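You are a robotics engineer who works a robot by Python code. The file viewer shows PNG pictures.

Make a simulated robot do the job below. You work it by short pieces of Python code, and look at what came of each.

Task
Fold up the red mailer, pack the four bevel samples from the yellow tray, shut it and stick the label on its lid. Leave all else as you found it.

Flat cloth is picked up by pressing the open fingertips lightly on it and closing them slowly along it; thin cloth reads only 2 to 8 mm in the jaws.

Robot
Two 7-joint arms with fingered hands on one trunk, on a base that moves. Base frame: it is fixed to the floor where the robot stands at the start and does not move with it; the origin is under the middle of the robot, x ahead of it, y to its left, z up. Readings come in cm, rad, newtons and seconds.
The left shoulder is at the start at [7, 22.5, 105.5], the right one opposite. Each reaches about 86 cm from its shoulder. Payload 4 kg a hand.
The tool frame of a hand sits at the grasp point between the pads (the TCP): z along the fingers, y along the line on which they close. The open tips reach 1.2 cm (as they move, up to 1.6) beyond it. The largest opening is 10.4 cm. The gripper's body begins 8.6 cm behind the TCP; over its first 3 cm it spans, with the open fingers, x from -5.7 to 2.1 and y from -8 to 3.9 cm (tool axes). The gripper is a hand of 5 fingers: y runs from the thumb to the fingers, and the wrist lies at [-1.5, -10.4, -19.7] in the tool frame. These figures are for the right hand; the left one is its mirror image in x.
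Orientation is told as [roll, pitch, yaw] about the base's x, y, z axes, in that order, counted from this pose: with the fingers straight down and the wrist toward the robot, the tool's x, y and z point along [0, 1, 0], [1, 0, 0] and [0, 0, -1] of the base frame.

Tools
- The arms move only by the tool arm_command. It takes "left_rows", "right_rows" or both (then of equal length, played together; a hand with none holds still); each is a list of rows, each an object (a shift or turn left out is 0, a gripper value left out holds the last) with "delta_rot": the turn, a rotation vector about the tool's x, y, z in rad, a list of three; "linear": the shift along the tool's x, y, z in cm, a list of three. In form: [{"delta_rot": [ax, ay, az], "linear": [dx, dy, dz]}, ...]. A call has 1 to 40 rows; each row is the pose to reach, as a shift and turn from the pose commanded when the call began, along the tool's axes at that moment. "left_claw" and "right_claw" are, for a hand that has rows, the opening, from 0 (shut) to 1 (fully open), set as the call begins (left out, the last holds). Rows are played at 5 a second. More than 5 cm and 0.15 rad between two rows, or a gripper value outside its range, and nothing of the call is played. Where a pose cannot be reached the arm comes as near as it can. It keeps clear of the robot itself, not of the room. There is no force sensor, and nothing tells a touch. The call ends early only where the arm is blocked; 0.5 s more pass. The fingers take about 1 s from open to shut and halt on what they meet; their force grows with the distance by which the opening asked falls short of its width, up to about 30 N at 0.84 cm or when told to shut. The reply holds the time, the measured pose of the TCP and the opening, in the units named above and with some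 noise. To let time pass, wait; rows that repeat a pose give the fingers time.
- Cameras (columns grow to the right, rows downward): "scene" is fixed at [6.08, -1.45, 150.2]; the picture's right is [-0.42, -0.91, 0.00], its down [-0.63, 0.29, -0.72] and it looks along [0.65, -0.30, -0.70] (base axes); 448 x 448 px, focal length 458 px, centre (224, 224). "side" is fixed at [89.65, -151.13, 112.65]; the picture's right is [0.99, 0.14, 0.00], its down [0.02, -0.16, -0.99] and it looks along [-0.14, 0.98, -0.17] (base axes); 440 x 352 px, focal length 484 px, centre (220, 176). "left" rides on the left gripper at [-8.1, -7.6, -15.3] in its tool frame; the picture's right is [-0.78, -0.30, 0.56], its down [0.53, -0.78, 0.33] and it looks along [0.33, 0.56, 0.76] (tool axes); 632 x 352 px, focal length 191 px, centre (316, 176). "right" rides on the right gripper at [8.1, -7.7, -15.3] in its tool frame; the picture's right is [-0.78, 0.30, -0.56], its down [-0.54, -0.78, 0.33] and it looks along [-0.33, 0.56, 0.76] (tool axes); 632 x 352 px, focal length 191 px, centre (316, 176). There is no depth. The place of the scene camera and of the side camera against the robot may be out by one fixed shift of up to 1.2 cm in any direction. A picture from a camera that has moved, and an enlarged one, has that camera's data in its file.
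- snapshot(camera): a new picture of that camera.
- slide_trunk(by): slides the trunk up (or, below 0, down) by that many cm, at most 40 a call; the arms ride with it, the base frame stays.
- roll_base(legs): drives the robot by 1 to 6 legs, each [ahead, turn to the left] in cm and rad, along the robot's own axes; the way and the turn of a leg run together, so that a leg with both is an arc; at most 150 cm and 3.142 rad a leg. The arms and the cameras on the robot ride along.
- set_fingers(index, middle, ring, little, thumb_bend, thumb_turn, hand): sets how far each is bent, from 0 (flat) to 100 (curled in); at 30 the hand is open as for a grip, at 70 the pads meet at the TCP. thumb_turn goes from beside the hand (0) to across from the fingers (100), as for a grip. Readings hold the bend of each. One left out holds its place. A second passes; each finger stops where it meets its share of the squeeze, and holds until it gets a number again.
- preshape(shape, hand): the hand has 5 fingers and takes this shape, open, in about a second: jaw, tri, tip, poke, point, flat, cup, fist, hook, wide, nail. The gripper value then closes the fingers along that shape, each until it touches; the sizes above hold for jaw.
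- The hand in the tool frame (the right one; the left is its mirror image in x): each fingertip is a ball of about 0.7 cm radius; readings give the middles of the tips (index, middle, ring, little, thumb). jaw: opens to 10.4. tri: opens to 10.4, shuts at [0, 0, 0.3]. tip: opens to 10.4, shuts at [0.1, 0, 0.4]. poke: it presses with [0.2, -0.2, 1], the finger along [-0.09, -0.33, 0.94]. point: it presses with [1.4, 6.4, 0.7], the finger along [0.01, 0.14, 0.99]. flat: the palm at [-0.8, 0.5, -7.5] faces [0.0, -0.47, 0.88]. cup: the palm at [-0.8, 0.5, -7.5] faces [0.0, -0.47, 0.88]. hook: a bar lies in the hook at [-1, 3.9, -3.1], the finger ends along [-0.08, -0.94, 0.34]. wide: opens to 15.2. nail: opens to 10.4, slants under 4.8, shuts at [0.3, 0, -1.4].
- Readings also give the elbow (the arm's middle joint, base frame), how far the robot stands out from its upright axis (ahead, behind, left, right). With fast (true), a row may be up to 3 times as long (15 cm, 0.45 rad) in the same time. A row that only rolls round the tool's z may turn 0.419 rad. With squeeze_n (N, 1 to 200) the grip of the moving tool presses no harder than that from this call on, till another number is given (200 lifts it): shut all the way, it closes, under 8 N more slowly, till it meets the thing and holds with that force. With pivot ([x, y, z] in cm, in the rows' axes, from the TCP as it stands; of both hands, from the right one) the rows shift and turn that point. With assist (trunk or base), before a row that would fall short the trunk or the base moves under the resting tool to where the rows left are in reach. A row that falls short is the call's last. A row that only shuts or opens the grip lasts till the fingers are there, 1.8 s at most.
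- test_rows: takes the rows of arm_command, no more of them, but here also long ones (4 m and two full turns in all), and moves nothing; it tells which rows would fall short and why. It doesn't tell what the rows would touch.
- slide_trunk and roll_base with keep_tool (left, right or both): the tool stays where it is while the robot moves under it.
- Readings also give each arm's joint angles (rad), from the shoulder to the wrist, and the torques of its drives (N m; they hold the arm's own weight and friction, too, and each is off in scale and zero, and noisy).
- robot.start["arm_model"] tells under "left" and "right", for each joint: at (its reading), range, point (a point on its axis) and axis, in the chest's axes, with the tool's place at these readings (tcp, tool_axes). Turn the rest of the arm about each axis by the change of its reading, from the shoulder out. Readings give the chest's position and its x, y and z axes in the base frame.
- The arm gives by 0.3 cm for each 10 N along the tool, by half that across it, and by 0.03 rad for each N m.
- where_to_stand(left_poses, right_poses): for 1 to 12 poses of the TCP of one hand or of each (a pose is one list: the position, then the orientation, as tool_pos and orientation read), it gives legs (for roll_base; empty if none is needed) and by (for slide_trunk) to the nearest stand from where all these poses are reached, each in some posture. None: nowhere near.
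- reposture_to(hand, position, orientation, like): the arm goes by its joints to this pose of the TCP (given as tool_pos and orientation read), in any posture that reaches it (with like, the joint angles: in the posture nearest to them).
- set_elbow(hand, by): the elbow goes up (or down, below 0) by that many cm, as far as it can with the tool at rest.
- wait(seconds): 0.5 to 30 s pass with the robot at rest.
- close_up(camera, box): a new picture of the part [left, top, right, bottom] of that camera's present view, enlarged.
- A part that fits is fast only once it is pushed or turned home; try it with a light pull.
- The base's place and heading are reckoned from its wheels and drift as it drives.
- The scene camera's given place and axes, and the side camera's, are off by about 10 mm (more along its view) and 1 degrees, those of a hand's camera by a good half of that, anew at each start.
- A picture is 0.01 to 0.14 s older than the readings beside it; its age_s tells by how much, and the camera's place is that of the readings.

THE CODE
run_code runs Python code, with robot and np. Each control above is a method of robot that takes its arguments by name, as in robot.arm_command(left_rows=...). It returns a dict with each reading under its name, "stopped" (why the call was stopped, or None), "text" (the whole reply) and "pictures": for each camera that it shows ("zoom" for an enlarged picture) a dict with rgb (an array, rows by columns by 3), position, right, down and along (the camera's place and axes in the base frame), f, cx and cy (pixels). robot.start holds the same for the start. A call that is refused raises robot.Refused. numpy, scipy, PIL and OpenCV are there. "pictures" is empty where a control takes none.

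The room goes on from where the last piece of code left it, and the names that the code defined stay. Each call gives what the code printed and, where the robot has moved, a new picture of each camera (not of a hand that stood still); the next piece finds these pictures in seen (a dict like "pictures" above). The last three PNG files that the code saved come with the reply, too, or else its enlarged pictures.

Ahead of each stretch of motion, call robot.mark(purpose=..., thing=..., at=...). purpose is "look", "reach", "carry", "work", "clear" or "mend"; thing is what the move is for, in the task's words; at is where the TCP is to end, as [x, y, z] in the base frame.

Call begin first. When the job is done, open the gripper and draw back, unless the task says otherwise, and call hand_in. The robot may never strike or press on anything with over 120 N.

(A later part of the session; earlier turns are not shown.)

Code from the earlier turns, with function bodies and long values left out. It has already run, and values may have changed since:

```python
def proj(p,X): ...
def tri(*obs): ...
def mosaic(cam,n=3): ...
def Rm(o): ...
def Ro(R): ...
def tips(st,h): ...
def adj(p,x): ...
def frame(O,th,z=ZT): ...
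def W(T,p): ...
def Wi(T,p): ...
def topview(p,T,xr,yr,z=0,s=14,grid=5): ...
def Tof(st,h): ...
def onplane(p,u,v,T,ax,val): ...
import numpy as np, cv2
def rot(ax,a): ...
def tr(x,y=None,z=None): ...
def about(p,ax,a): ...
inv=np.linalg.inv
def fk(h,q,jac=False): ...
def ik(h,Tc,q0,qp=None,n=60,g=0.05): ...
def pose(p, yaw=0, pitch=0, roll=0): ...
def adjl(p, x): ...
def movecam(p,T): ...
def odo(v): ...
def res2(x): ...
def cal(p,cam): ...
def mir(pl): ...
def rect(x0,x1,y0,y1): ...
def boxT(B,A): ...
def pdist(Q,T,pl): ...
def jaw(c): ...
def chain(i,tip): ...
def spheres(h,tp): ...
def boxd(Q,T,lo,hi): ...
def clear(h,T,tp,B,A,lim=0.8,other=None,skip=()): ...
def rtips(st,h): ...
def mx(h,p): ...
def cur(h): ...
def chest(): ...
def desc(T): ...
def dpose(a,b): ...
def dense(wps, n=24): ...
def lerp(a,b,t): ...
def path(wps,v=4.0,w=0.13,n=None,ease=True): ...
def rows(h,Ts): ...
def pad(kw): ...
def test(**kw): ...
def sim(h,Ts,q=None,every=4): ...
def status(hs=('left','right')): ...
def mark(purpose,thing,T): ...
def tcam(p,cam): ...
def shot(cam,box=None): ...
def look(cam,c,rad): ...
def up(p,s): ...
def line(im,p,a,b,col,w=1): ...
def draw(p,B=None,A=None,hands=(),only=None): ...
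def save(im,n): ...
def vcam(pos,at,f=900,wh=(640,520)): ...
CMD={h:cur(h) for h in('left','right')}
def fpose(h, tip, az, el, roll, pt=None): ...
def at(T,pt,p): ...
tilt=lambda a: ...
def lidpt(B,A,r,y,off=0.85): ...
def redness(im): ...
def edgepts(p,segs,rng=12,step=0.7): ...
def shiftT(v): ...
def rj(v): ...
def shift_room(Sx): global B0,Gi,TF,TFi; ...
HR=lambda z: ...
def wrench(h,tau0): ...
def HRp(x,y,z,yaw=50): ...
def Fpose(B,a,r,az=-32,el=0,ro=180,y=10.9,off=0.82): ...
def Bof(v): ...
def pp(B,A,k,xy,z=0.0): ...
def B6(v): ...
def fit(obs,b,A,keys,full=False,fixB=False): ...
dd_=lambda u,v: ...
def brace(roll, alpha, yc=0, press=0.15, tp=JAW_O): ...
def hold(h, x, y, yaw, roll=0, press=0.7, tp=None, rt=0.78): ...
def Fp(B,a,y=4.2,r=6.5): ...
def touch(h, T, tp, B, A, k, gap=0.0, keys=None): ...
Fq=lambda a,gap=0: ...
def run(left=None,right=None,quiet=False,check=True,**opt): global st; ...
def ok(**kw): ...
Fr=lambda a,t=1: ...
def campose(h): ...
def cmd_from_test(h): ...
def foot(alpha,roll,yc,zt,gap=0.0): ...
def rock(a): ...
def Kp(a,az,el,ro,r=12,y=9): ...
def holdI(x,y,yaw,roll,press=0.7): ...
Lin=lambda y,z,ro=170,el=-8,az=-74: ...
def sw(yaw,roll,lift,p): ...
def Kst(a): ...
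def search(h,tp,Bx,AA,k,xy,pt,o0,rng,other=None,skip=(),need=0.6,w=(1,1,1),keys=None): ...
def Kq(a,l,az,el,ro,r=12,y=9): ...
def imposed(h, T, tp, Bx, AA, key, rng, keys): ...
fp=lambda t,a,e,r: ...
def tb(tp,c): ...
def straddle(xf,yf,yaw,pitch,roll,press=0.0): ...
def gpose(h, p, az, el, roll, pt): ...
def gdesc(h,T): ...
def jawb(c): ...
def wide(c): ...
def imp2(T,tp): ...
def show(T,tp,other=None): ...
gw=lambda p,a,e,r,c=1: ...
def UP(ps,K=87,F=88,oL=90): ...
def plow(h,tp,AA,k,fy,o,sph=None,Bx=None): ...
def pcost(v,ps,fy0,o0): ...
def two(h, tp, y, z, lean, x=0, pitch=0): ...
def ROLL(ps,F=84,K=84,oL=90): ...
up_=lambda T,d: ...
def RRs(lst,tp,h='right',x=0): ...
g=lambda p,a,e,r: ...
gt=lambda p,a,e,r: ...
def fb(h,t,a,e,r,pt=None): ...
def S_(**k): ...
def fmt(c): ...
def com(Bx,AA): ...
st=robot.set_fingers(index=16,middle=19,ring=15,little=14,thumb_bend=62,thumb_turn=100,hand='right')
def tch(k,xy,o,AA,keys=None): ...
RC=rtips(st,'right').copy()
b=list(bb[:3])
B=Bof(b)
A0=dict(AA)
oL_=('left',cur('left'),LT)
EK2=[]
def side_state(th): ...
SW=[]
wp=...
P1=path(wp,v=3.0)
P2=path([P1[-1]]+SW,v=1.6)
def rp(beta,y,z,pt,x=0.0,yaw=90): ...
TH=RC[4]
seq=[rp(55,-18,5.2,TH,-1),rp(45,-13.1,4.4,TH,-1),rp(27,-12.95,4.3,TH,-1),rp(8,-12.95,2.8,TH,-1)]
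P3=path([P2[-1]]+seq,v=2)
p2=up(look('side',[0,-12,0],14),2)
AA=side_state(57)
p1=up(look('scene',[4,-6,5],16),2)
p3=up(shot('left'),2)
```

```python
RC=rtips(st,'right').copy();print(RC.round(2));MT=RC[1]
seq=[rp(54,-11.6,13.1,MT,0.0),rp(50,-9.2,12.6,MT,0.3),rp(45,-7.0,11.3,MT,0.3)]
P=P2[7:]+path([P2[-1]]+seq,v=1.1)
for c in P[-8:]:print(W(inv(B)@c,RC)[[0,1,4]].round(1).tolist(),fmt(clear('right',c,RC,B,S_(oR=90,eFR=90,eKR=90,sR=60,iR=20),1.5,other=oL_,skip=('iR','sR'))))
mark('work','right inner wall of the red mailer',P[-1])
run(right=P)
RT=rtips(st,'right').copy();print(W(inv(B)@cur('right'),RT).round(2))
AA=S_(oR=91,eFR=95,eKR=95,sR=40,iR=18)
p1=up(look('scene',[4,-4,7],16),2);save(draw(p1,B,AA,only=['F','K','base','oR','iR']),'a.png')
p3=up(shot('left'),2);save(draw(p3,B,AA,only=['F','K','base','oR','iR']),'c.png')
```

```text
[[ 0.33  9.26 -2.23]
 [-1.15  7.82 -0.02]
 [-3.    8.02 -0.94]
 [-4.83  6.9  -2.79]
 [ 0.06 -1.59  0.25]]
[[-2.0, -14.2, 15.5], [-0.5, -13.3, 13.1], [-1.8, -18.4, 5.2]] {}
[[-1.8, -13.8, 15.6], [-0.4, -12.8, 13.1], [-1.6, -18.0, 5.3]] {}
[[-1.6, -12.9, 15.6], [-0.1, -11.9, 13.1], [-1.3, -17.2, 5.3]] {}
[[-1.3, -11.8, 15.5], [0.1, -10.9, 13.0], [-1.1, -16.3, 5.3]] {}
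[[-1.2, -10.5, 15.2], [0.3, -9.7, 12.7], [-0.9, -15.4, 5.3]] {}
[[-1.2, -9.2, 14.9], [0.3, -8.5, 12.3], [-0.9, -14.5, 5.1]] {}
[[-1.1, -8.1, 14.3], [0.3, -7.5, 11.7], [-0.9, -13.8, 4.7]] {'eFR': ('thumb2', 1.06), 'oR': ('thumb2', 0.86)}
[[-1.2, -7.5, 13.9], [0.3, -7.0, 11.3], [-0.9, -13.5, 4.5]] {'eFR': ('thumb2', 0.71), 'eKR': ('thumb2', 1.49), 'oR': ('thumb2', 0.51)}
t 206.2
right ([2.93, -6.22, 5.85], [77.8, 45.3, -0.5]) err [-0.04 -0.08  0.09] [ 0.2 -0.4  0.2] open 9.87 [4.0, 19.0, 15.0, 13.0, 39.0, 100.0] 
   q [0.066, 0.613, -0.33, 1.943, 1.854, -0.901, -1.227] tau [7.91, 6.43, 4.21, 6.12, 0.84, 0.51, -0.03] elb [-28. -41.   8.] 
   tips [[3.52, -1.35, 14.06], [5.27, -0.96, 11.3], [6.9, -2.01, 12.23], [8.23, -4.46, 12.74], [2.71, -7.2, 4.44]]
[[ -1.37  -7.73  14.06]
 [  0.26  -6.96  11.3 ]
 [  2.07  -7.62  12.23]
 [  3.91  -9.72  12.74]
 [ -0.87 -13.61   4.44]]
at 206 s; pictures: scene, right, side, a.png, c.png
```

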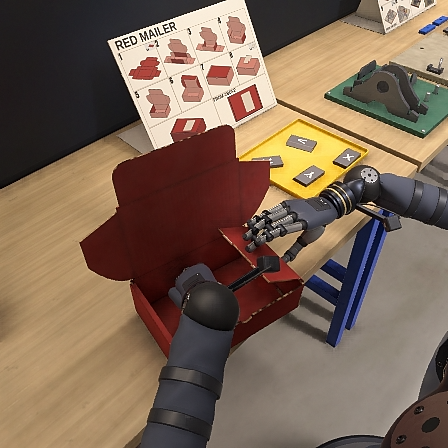

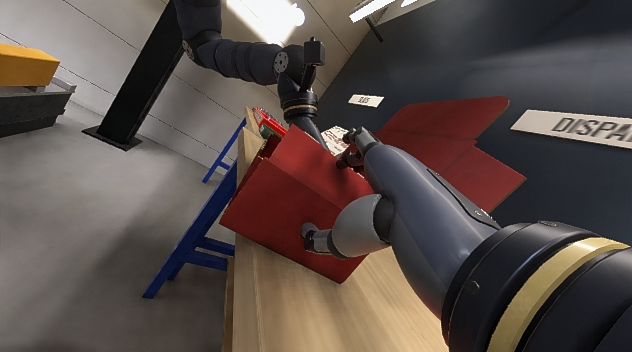

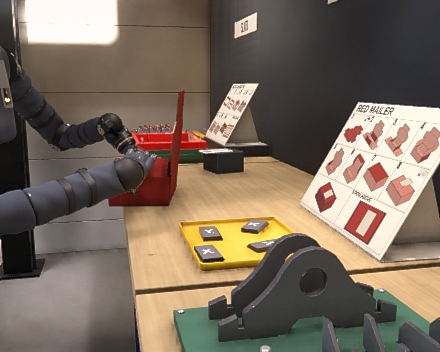

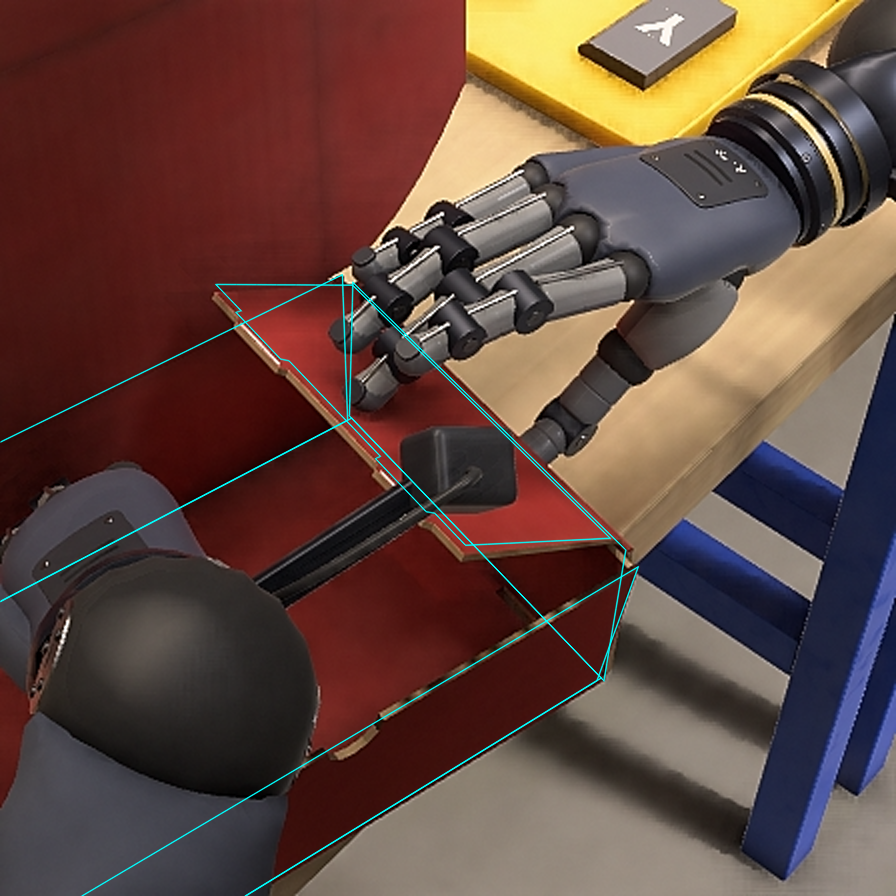

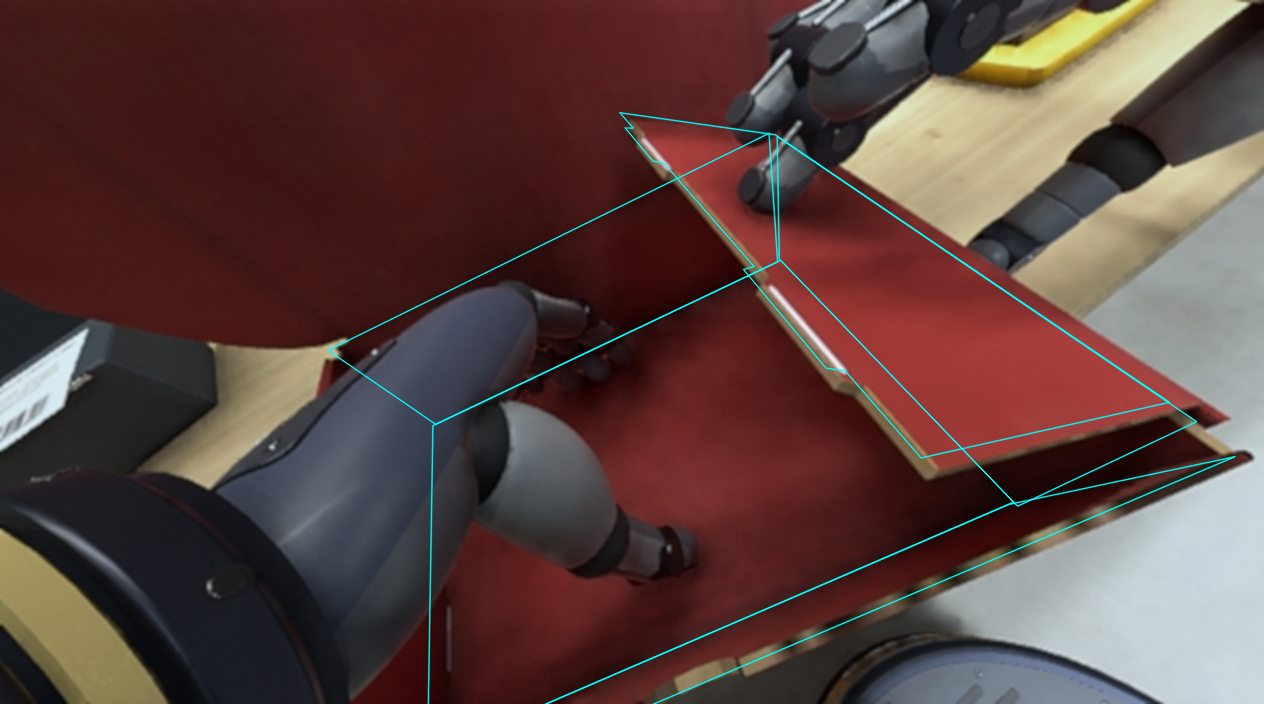

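```python
TH=RT[4].copy()
P=path([CMD['right'],rp(38,-12.95,4.4,TH,-0.6)],n=2)
mark('work','right inner wall of the red mailer',P[-1])
run(right=P,quiet=True)
st=robot.set_fingers(index=40,middle=40,ring=40,little=36,hand='right');status(('right',))
RT=rtips(st,'right').copy();print(RT.round(2));print(W(inv(B)@cur('right'),RT).round(2))
AA=S_(oR=90,eFR=90,eKR=90,sR=80,iR=18)
p1=up(look('scene',[4,-4,7],16),2);save(draw(p1,B,AA,only=['F','K','base','oR','iR']),'a.png')
p3=up(shot('left'),2);save(draw(p3,B,AA,only=['F','K','base','oR','iR']),'c.png')
```

```text
right ([3.23, -5.67, 5.65], [77.5, 38.2, -0.1]) err [-0.15 -0.2  -0.02] [ 0.2 -0.1  0.2] open 4.88 [39.0, 30.0, 44.0, 36.0, 62.0, 100.0] 
   q [0.164, 0.67, -0.433, 1.984, 1.705, -0.862, -1.031] tau [9.58, 5.74, 4.23, 6.08, 1.02, 0.55, 0.06] elb [-25. -43.  10.] 
   tips [[3.44, -1.62, 8.39], [5.54, -1.05, 8.69], [6.57, -3.09, 8.28], [8.1, -3.53, 10.11], [2.93, -6.8, 4.55]]
[[ 0.67  4.84  0.32]
 [-1.25  5.82  0.71]
 [-2.7   4.17 -0.06]
 [-4.29  5.23 -1.55]
 [ 0.05 -1.6   0.14]]
[[ -1.38  -8.     8.39]
 [  0.53  -6.99   8.69]
 [  1.99  -8.75   8.28]
 [  3.58  -8.84  10.11]
 [ -0.74 -13.17   4.55]]
at 209 s; pictures: scene, right, side, a.png, c.png
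```

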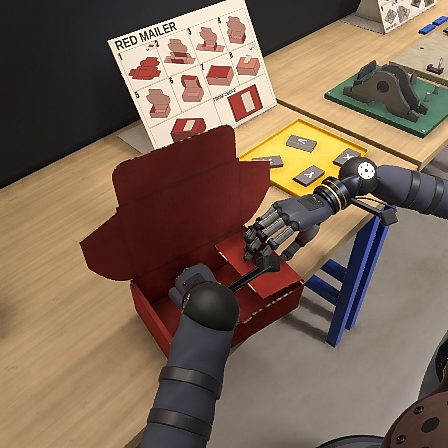

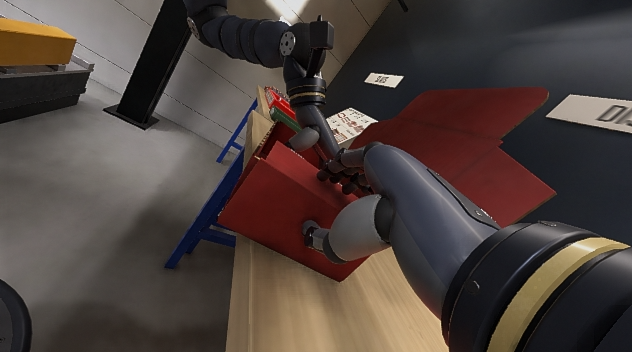

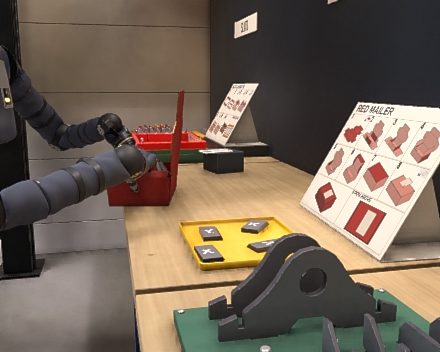

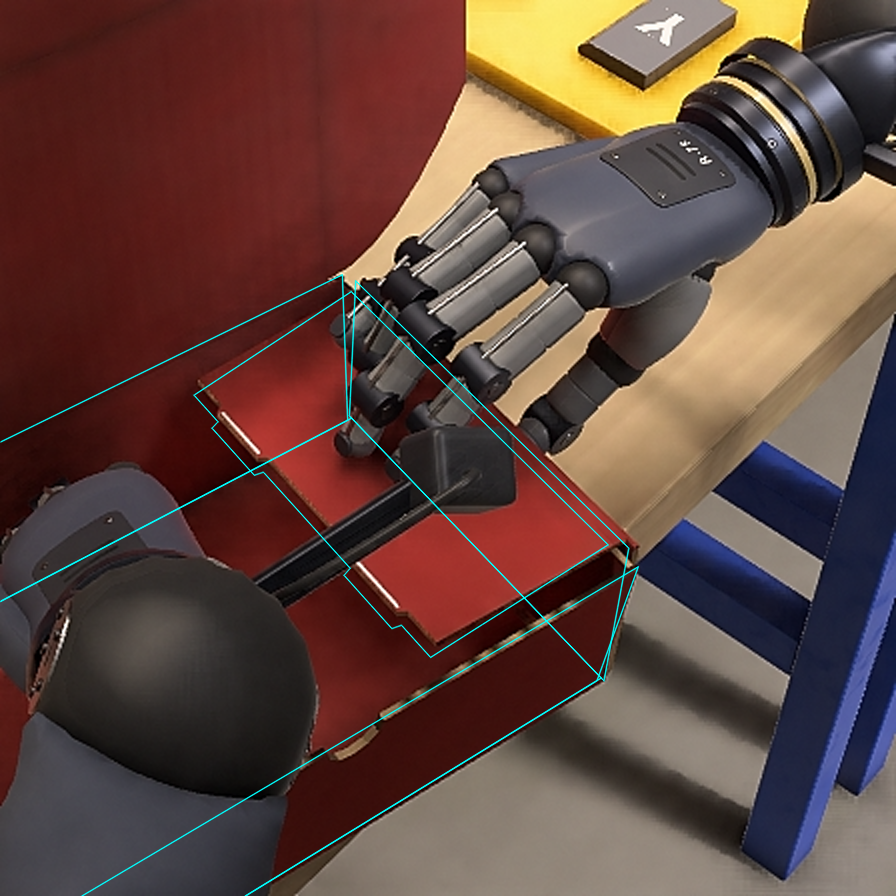

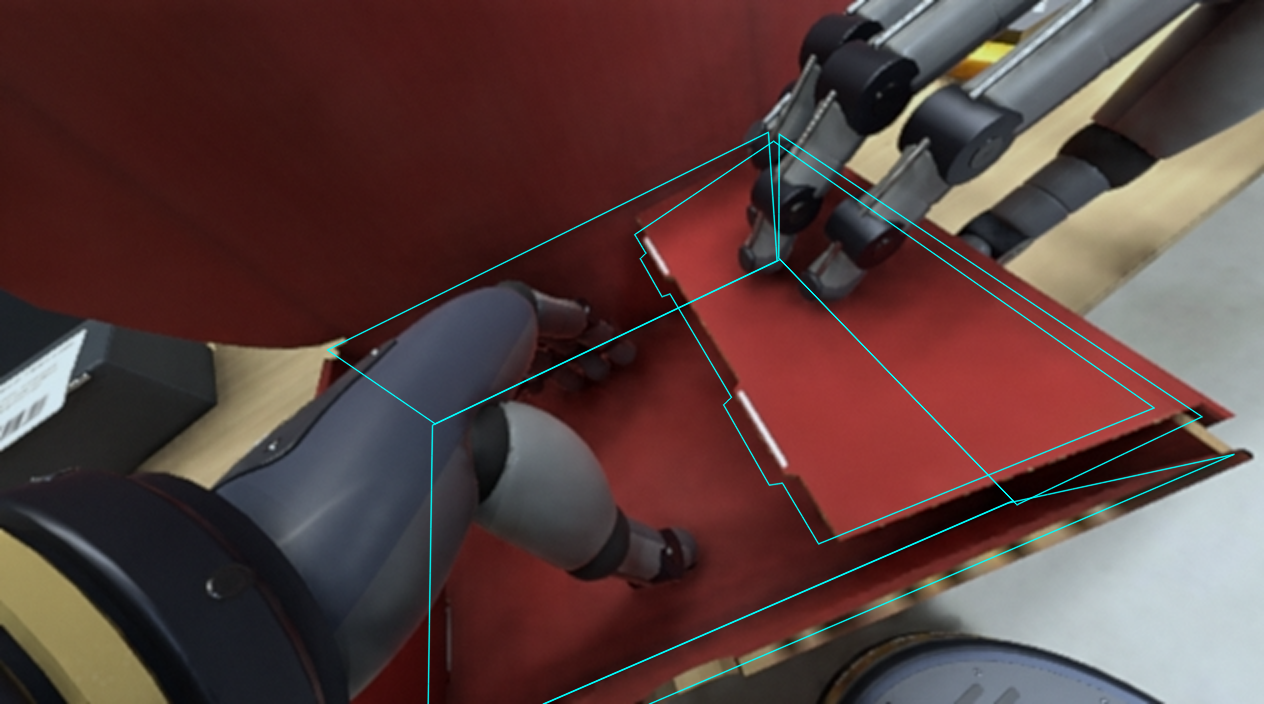

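```python
TH=RT[4].copy();R4=RT.copy();R4[1]=[-1.1,4.7,0.4]
seq=[rp(28,-12.8,4.2,TH,-0.6),rp(17,-12.8,3.6,TH,-0.6),rp(9,-12.8,2.9,TH,-0.6)]
P=path([CMD['right']]+seq,v=0.9,w=0.08)
for c in P:print(W(inv(B)@c,R4)[[0,1,4]].round(1).tolist(),fmt(clear('right',c,R4,B,S_(oR=90,eFR=90,eKR=90,sR=88,iR=70),1.5,other=oL_,skip=('iR',))))
mark('work','right inner wall of the red mailer',P[-1])
run(right=P)
RT=rtips(st,'right').copy();print(W(inv(B)@cur('right'),RT).round(2))
AA=S_(oR=89,eFR=90,eKR=90,sR=85,iR=55)
p1=up(look('scene',[4,-4,7],16),2);save(draw(p1,B,AA,only=['F','K','base','oR','iR']),'a.png')
p3=up(shot('left'),2);save(draw(p3,B,AA,only=['F','K','base','oR','iR']),'c.png')
```

```text
[[-1.2, -7.6, 8.1], [0.5, -7.6, 8.0], [-0.6, -12.9, 4.5]] {'eFR': ('thumb2', 0.19), 'eKR': ('thumb2', 0.92), 'oR': ('thumb2', -0.05)}
[[-1.2, -7.3, 7.6], [0.5, -7.4, 7.5], [-0.6, -12.8, 4.4]] {'eFR': ('thumb2', 0.13), 'eKR': ('thumb2', 0.86), 'oR': ('thumb2', -0.11)}
[[-1.2, -7.0, 7.0], [0.6, -7.1, 6.9], [-0.6, -12.8, 4.2]] {'eFR': ('thumb2', 0.09), 'eKR': ('thumb2', 0.81), 'oR': ('thumb2', -0.15)}
[[-1.2, -6.8, 6.4], [0.6, -6.9, 6.3], [-0.6, -12.8, 4.0]] {'eFR': ('thumb2', 0.08), 'eKR': ('thumb2', 0.79), 'oR': ('thumb2', -0.16)}
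[[-1.2, -6.7, 5.7], [0.6, -6.8, 5.6], [-0.6, -12.8, 3.7]] {'eFR': ('thumb2', 0.08), 'eKR': ('thumb2', 0.78), 'oR': ('thumb2', -0.15)}
[[-1.2, -6.5, 4.9], [0.6, -6.6, 4.8], [-0.6, -12.8, 3.4]] {'eFR': ('thumb2', 0.07), 'eKR': ('thumb2', 0.75), 'oR': ('thumb2', -0.15)}
[[-1.2, -6.4, 4.2], [0.6, -6.6, 4.1], [-0.6, -12.8, 3.1]] {'eFR': ('thumb2', 0.07), 'eKR': ('thumb2', 0.73), 'oR': ('thumb2', -0.15)}
[[-1.2, -6.4, 3.7], [0.6, -6.5, 3.6], [-0.6, -12.8, 2.9]] {'eFR': ('thumb2', 0.06), 'eKR': ('thumb2', 0.71), 'oR': ('thumb2', -0.15)}
t 211.1
right ([3.4, -5.02, 3.33], [77.1, 9.5, -0.2]) err [-0.14 -0.06  0.04] [ 0.4 -0.3 -0.1] open 5.69 [36.0, 33.0, 40.0, 36.0, 47.0, 100.0] 
   q [0.492, 0.642, -0.714, 2.037, 1.182, -1.162, -0.443] tau [11.08, 4.6, 4.79, 5.2, 0.47, 0.64, -0.06] elb [-17. -41.  12.] 
   tips [[3.61, 0.24, 4.0], [5.78, 0.04, 3.56], [7.12, -1.12, 4.09], [8.67, -1.19, 5.73], [3.04, -6.84, 2.77]]
[[ -1.63  -6.16   4.  ]
 [  0.53  -5.86   3.56]
 [  2.1   -6.71   4.09]
 [  3.62  -6.43   5.73]
 [ -0.63 -13.18   2.77]]
at 211 s; pictures: scene, right, left, side, a.png, c.png
```

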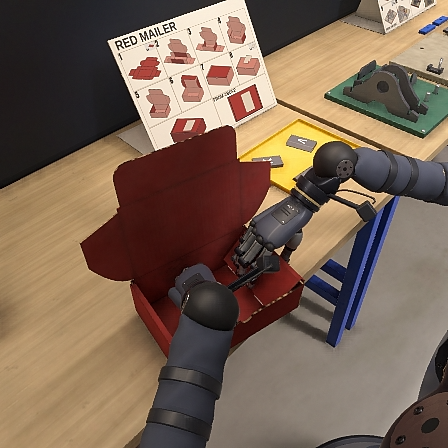

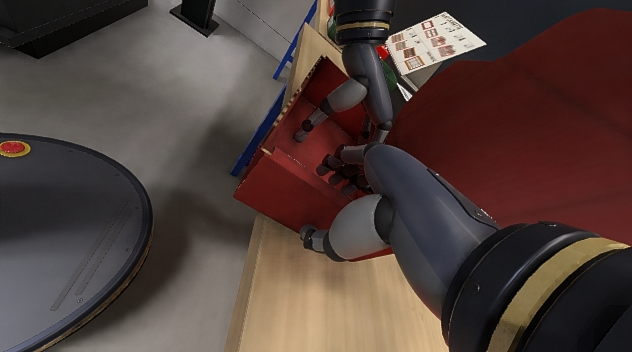

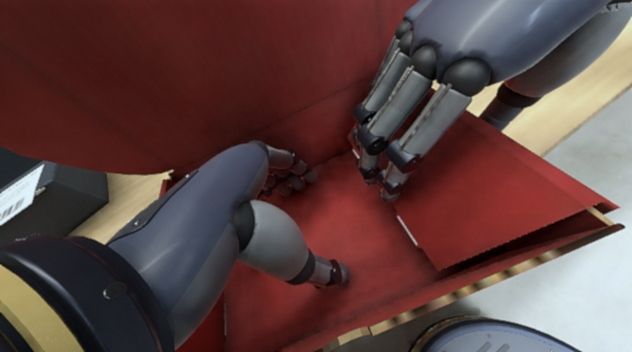

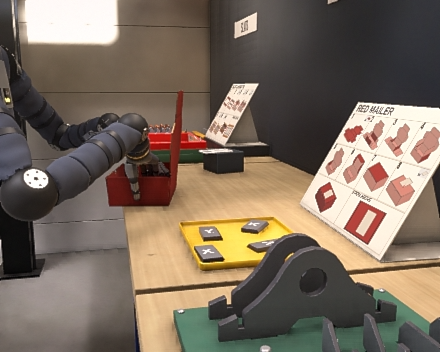

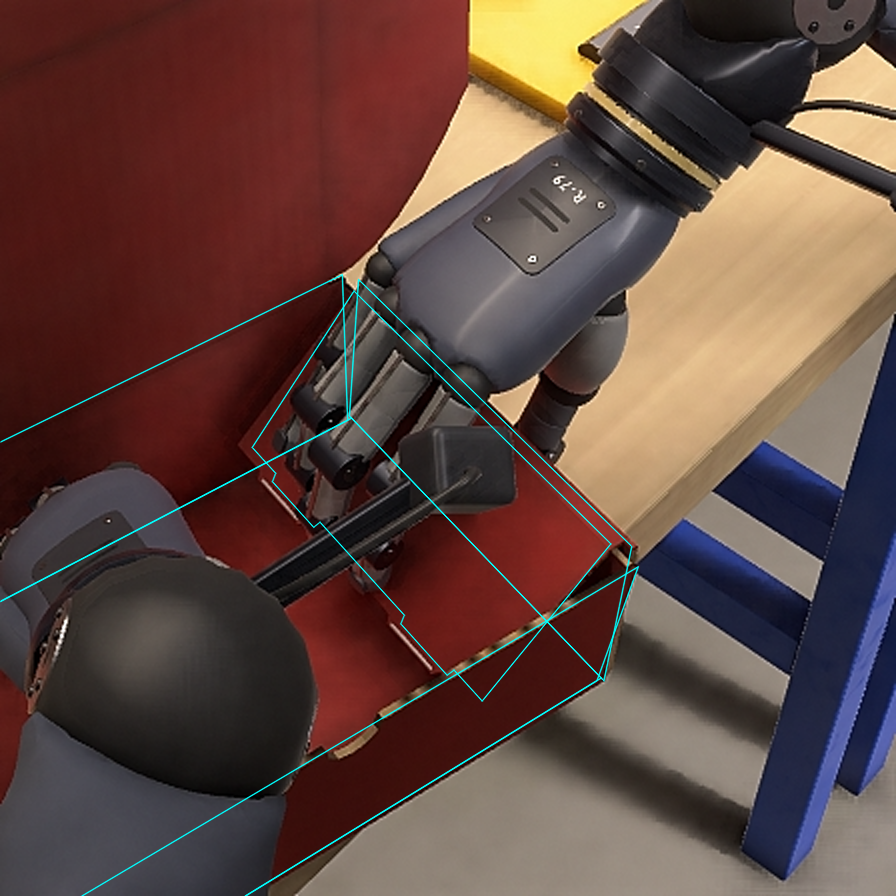

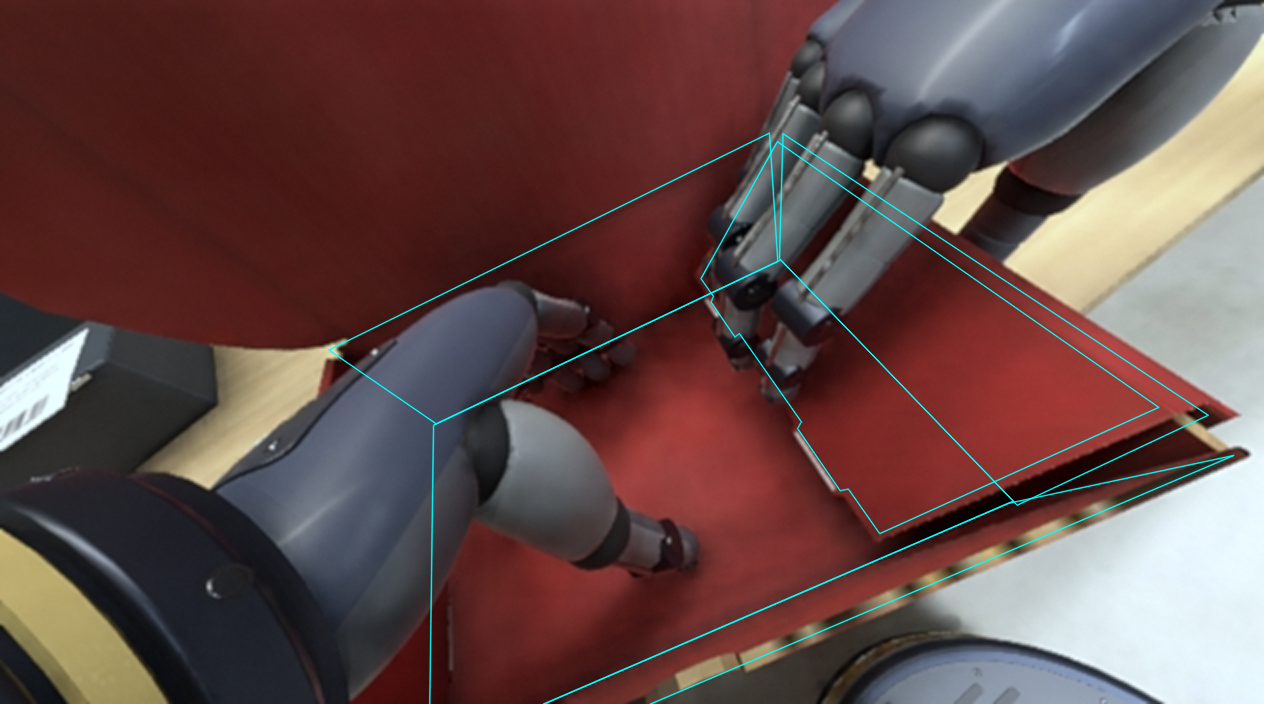

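```python
mark('work','tabs of the right inner wall',CMD['right'])
st=robot.set_fingers(index=74,middle=74,ring=74,little=55,thumb_bend=63,hand='right');status()
RT=rtips(st,'right').copy();print(RT.round(2));print(W(inv(B)@cur('right'),RT).round(2))
AA=S_(oR=90,eFR=90,eKR=90,sR=85,iR=95)
p1=up(look('scene',[4,-5,5],12),2);save(draw(p1,B,AA,only=['F','K','base','oR']),'a.png')
p3=up(shot('left',[300,60,632,260]),2);save(p3['rgb'],'c.png')
```

```text
left ([6.73, 5.98, 1.82], [-14.9, 3.7, -18.4]) err [0.41 0.06 1.06] [-0.5 -0.2  0.3] open 8.27 [38.0, 38.0, 38.0, 38.0, 38.0, 98.0] 
   q [0.546, 0.693, -0.942, 2.119, 0.527, -1.1, 0.949] tau [2.83, 5.35, -0.51, 1.1, 0.21, -1.32, -0.62] elb [-18.  42.  14.] 
   tips [[11.28, 4.05, 2.01], [11.81, 5.68, 1.43], [12.17, 7.26, 1.26], [12.72, 9.12, 2.2], [1.8, 7.08, 1.24]]
right ([3.44, -4.92, 3.22], [77.3, 9.4, -0.2]) err [-0.1   0.04 -0.07] [ 0.3 -0.3  0.1] open 2.05 [65.0, 67.0, 53.0, 52.0, 62.0, 100.0] 
   q [0.492, 0.641, -0.716, 2.035, 1.182, -1.162, -0.443] tau [12.15, 4.95, 5.45, 4.94, 0.41, 0.3, -0.05] elb [-17. -41.  12.] 
   tips [[2.77, -3.15, 3.17], [4.7, -3.79, 3.31], [6.75, -2.62, 3.68], [8.44, -2.83, 4.9], [3.05, -6.58, 2.69]]
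[[ 1.04  1.56  0.3 ]
 [-0.98  1.38  0.14]
 [-2.73  3.01  0.04]
 [-4.43  3.37 -1.14]
 [ 0.02 -1.76  0.24]]
[[ -1.7   -9.64   3.17]
 [  0.32  -9.84   3.31]
 [  2.07  -8.25   3.68]
 [  3.76  -8.08   4.9 ]
 [ -0.67 -12.93   2.69]]
at 212 s; pictures: scene, right, side, a.png, c.png
```

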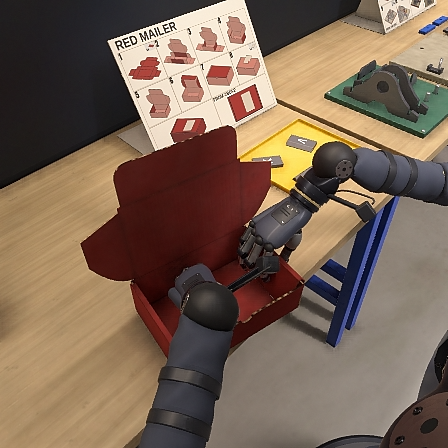

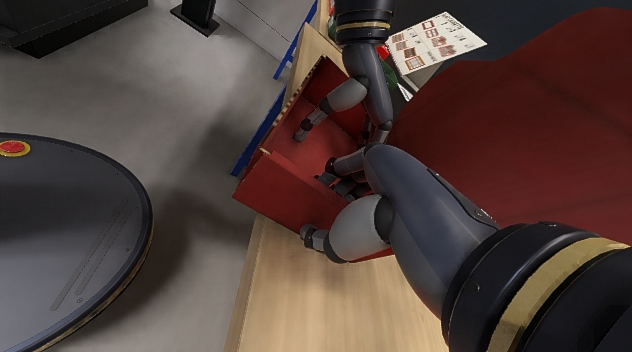

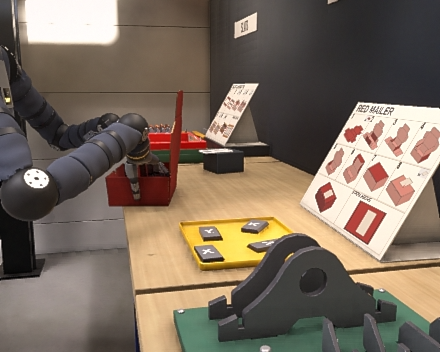

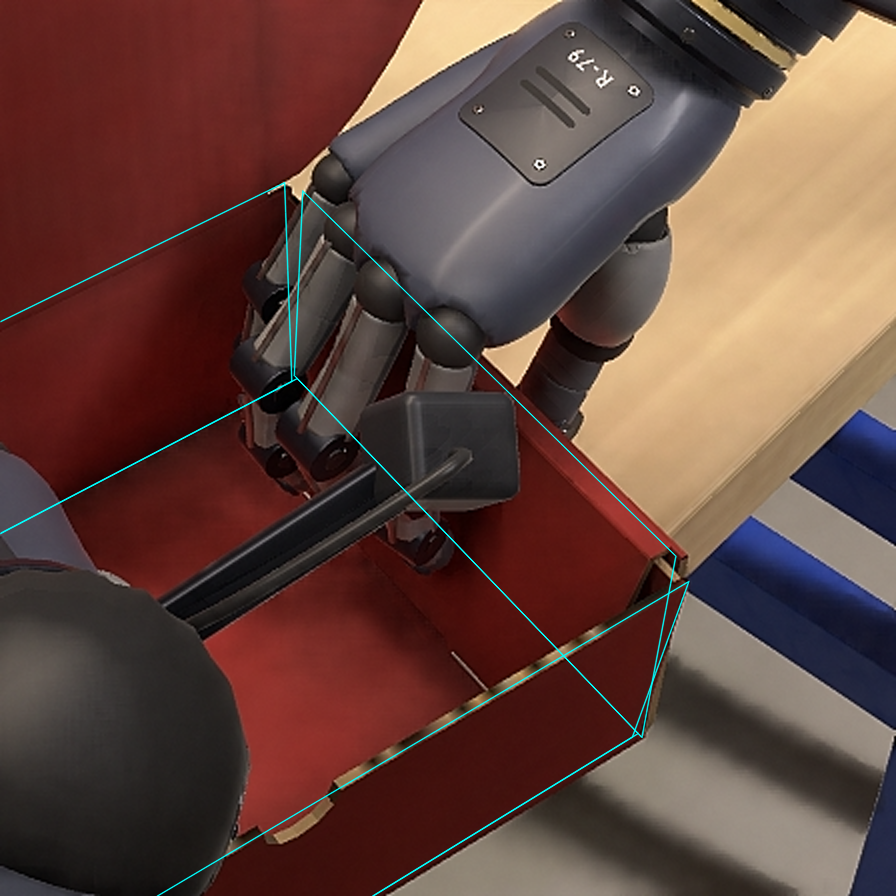

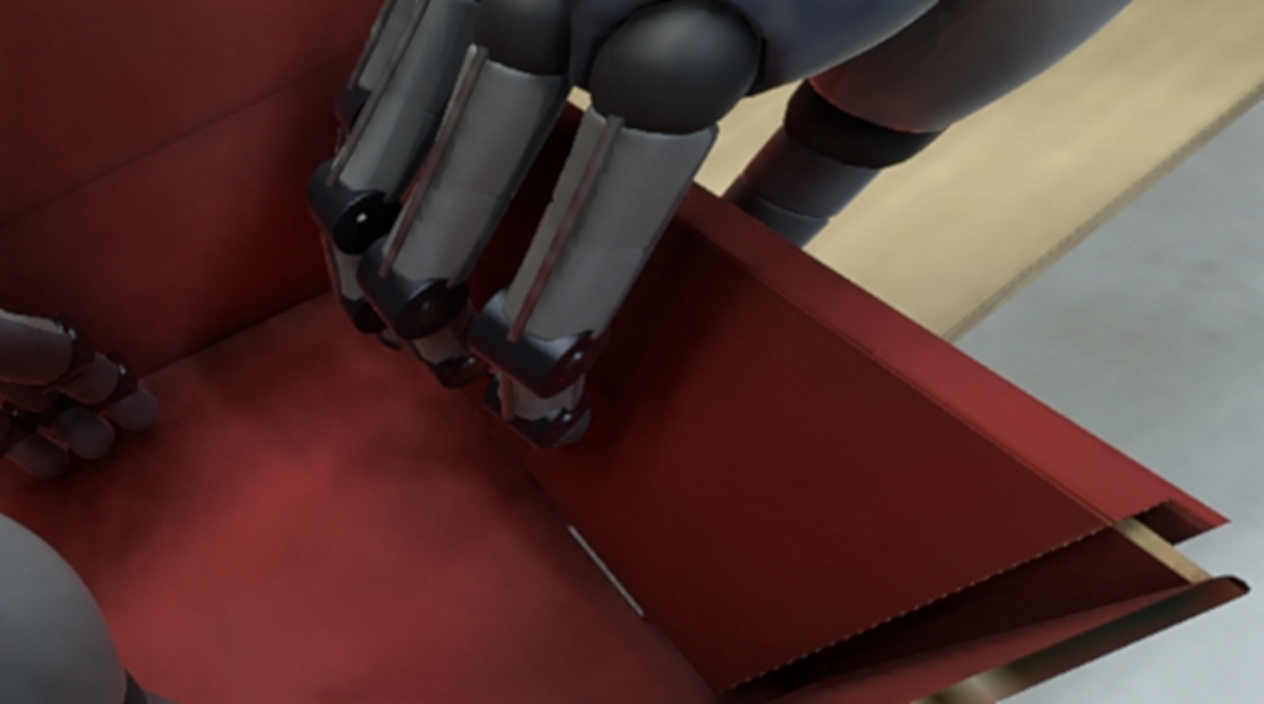

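```python
import inspect
status()
print(b, A0)
p1=shot('scene');p2=shot('side');p3=shot('right');p4=shot('left')
from PIL import Image
def sv(p,n,s=2):
    im=Image.fromarray(np.asarray(p['rgb']).astype('uint8'));im=im.resize((im.width*s,im.height*s),Image.LANCZOS);im.save(n+'.png')
sv(p1,'a');sv(p3,'b');sv(p4,'c')
print(st.keys())
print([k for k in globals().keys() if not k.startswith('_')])
```

```text
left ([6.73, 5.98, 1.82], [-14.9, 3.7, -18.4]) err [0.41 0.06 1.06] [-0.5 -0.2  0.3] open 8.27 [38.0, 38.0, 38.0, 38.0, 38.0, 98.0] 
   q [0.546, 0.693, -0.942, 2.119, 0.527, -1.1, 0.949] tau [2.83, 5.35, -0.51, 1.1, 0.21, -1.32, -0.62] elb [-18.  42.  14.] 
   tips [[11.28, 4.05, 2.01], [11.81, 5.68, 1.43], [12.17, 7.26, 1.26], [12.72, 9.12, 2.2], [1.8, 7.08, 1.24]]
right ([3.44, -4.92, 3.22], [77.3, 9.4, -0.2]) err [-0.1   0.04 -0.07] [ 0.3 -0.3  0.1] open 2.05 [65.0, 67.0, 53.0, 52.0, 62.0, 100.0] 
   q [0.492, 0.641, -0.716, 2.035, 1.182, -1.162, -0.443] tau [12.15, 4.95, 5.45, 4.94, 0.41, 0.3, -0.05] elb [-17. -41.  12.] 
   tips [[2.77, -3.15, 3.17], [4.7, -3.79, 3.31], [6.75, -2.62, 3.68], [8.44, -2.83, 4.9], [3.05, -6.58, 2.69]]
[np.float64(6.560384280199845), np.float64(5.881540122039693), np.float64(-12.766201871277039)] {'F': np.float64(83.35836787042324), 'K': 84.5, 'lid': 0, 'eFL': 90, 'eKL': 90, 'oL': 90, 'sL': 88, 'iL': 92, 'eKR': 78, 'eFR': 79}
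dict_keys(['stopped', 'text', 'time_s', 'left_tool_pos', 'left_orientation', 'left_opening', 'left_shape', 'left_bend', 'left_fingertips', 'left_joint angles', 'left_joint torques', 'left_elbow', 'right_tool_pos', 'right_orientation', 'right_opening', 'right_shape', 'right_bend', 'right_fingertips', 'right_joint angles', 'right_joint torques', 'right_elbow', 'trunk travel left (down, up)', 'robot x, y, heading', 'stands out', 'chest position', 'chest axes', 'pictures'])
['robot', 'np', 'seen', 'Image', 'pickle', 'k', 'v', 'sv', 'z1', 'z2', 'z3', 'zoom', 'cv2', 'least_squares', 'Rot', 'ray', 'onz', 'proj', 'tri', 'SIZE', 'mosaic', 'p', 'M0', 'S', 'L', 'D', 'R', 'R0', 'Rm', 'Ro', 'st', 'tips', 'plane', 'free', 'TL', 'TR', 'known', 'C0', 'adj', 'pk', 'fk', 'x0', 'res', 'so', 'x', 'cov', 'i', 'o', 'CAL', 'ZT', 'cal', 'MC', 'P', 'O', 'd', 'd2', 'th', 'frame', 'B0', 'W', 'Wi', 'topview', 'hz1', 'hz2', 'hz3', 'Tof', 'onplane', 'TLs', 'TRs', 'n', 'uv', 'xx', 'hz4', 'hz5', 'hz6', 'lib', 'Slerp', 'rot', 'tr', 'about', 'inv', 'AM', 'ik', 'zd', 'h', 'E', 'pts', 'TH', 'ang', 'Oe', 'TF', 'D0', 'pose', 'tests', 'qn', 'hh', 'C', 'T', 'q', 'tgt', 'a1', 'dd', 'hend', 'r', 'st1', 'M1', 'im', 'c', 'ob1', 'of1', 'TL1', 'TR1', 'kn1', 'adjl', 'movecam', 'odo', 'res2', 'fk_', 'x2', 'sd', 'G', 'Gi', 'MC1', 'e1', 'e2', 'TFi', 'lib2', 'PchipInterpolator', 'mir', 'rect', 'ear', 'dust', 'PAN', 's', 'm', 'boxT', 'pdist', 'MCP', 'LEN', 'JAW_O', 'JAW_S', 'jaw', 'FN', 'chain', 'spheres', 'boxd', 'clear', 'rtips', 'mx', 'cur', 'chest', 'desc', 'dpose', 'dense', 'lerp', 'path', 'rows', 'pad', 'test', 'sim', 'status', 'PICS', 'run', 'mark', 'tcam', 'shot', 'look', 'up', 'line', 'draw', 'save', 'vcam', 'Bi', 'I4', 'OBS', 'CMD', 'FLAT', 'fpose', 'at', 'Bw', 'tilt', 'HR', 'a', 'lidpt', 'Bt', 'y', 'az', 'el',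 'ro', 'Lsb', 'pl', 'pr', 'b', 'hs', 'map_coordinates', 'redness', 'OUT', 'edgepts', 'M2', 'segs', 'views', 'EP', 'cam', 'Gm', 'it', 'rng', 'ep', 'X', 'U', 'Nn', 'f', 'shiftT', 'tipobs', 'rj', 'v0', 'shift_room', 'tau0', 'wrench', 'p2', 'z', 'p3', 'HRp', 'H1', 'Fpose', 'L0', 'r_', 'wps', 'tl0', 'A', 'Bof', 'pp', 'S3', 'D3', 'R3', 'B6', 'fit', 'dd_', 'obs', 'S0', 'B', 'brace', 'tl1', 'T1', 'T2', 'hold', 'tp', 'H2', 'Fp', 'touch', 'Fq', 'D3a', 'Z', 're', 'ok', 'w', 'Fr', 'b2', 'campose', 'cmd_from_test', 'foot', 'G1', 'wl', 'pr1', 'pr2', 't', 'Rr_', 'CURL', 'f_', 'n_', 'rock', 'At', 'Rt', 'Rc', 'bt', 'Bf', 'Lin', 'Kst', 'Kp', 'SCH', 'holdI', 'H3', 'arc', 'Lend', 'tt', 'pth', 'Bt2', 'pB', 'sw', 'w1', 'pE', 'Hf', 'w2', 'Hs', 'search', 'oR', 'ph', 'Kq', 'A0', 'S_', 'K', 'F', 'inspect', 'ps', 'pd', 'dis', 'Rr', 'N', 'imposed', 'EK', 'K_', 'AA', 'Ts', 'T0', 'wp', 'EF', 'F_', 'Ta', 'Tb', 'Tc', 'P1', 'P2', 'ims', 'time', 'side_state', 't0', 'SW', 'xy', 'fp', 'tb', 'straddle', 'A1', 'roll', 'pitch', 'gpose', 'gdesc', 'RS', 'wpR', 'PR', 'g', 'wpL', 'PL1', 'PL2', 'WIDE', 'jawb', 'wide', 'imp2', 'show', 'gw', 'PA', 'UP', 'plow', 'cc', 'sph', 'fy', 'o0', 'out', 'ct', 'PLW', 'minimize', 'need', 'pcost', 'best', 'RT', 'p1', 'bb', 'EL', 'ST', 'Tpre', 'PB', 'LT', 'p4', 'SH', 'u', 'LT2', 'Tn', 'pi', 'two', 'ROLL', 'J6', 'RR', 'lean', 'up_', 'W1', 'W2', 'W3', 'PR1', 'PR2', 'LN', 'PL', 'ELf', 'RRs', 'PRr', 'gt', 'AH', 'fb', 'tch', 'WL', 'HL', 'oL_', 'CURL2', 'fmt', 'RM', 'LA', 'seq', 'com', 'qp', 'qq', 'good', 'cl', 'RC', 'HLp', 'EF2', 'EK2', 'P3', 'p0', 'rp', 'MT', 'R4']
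at 212 s; pictures: a.png, b.png, c.png
```

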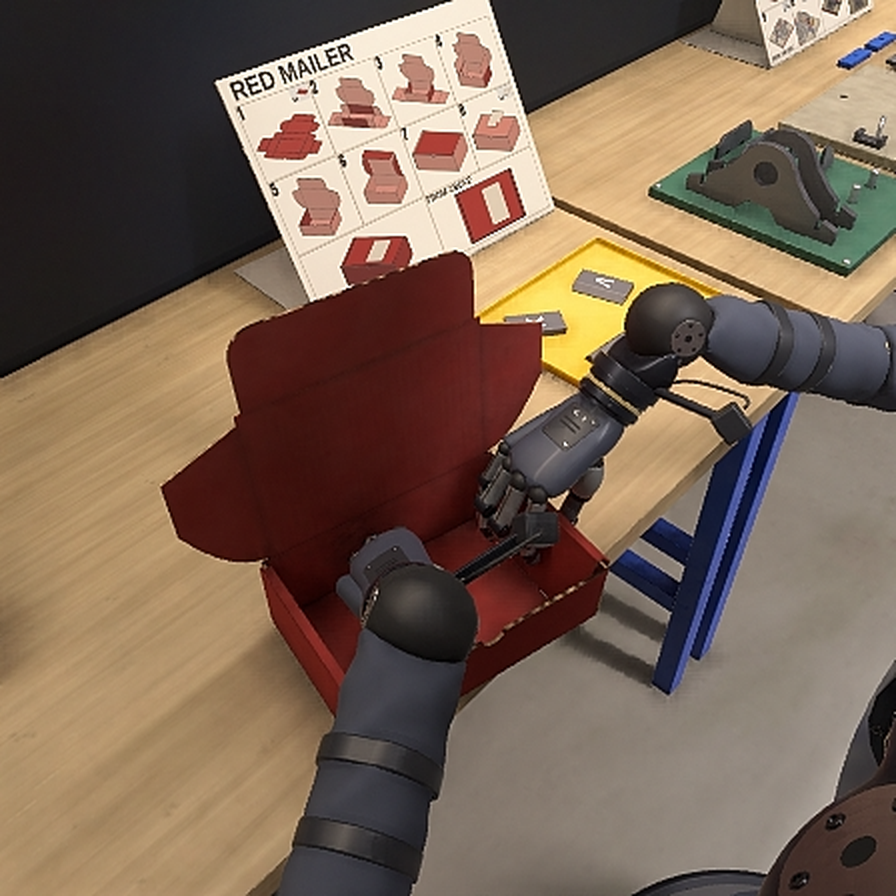

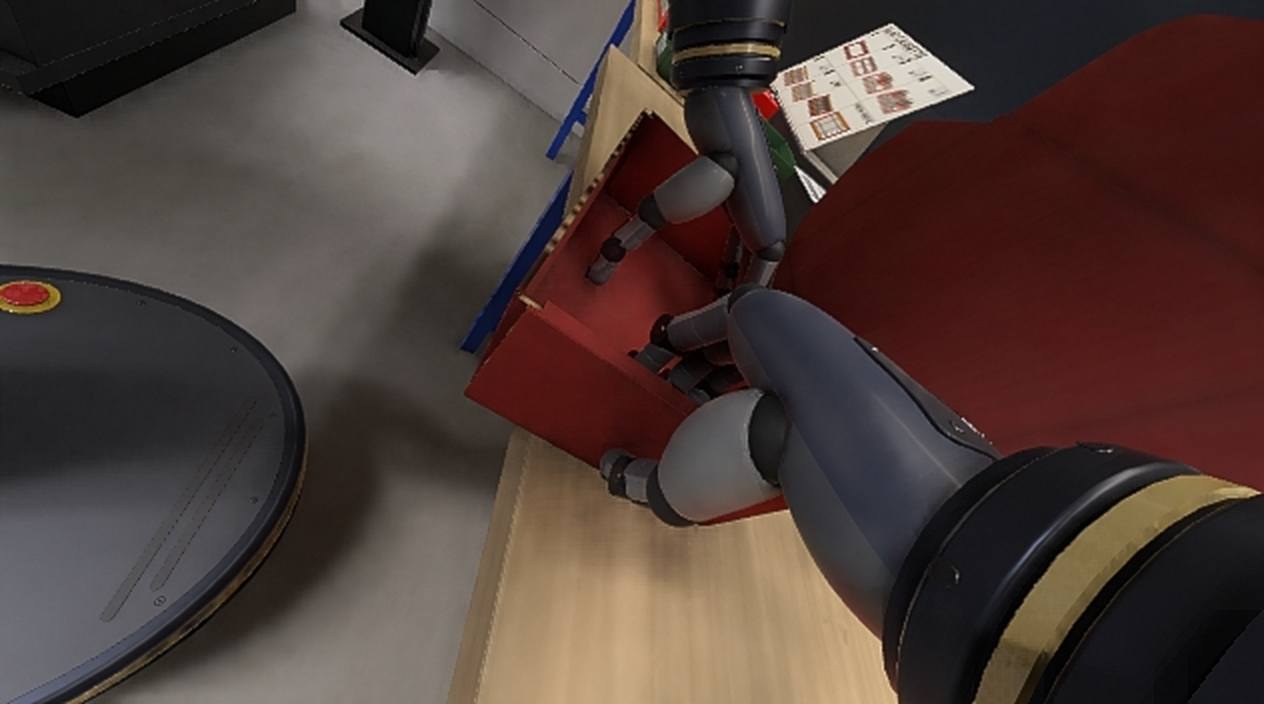

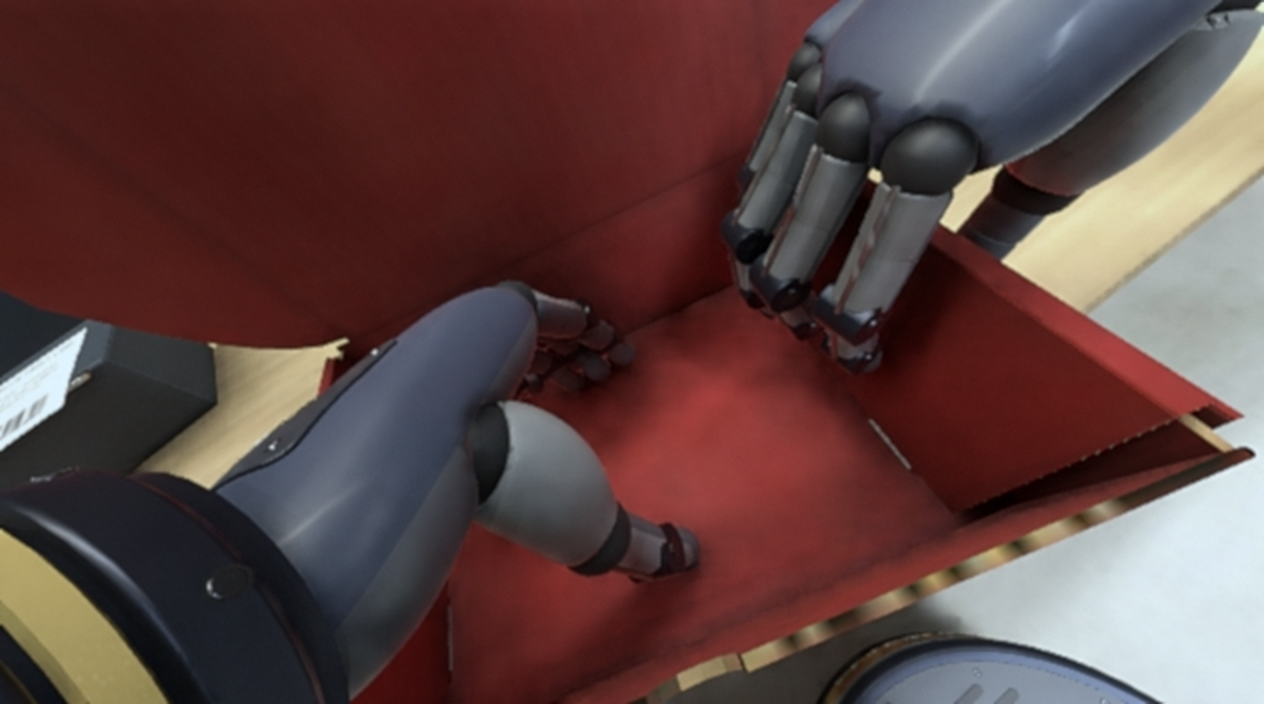

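```python
print(st['text'])
pz=shot('left',[400,150,560,290]);sv(pz,'a',2)
pz2=shot('left',[480,160,632,290]);sv(pz2,'b',2)
pz3=shot('right',[220,110,380,250]);sv(pz3,'c',2)
print(pz['rgb'].shape)
```

```text
time_s: 212.4
left_tool_pos: [50.73, -20.05, 83.86]
left_orientation: [-0.322, -0.064, 0.114]
left_opening: 8.27
left_shape: wide
left_bend: [38.0, 38.0, 38.0, 38.0, 38.0, 98.0]
left_fingertips: [[-0.62, 4.9, 0.33], [1.19, 4.95, 0.35], [2.78, 4.88, -0.01], [4.32, 5.0, -1.51], [-0.11, -5.07, 0.3]]
left_joint angles: [0.546, 0.693, -0.942, 2.119, 0.527, -1.1, 0.949]
left_joint torques: [2.83, 5.35, -0.51, 1.1, 0.21, -1.32, -0.62]
left_elbow: [14.08, 4.41, 95.7]
right_tool_pos: [51.65, -31.4, 85.26]
right_orientation: [-0.003, -0.164, 1.724]
right_opening: 2.05
right_shape: fingers
right_bend: [65.0, 67.0, 53.0, 52.0, 62.0, 100.0]
right_fingertips: [[1.04, 1.56, 0.3], [-0.98, 1.38, 0.14], [-2.73, 3.01, 0.04], [-4.43, 3.37, -1.14], [0.02, -1.76, 0.24]]
right_joint angles: [0.492, 0.641, -0.716, 2.035, 1.182, -1.162, -0.443]
right_joint torques: [12.15, 4.95, 5.45, 4.94, 0.41, 0.3, -0.05]
right_elbow: [45.57, -72.78, 94.06]
trunk travel left (down, up): [-67.0, 27.0]
robot x, y, heading: [10.2, -42.91, 0.401]
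stands out: [53.9, 27.0, 50.1, 48.9]
chest position: [10.03, -42.89, 117.56]
chest axes: [[0.9222, 0.3867, 0.0004], [-0.3867, 0.9222, -0.0002], [-0.0005, 0.0001, 1.0]]
(352, 632, 3)
at 212 s; pictures: a.png, b.png, c.png
```

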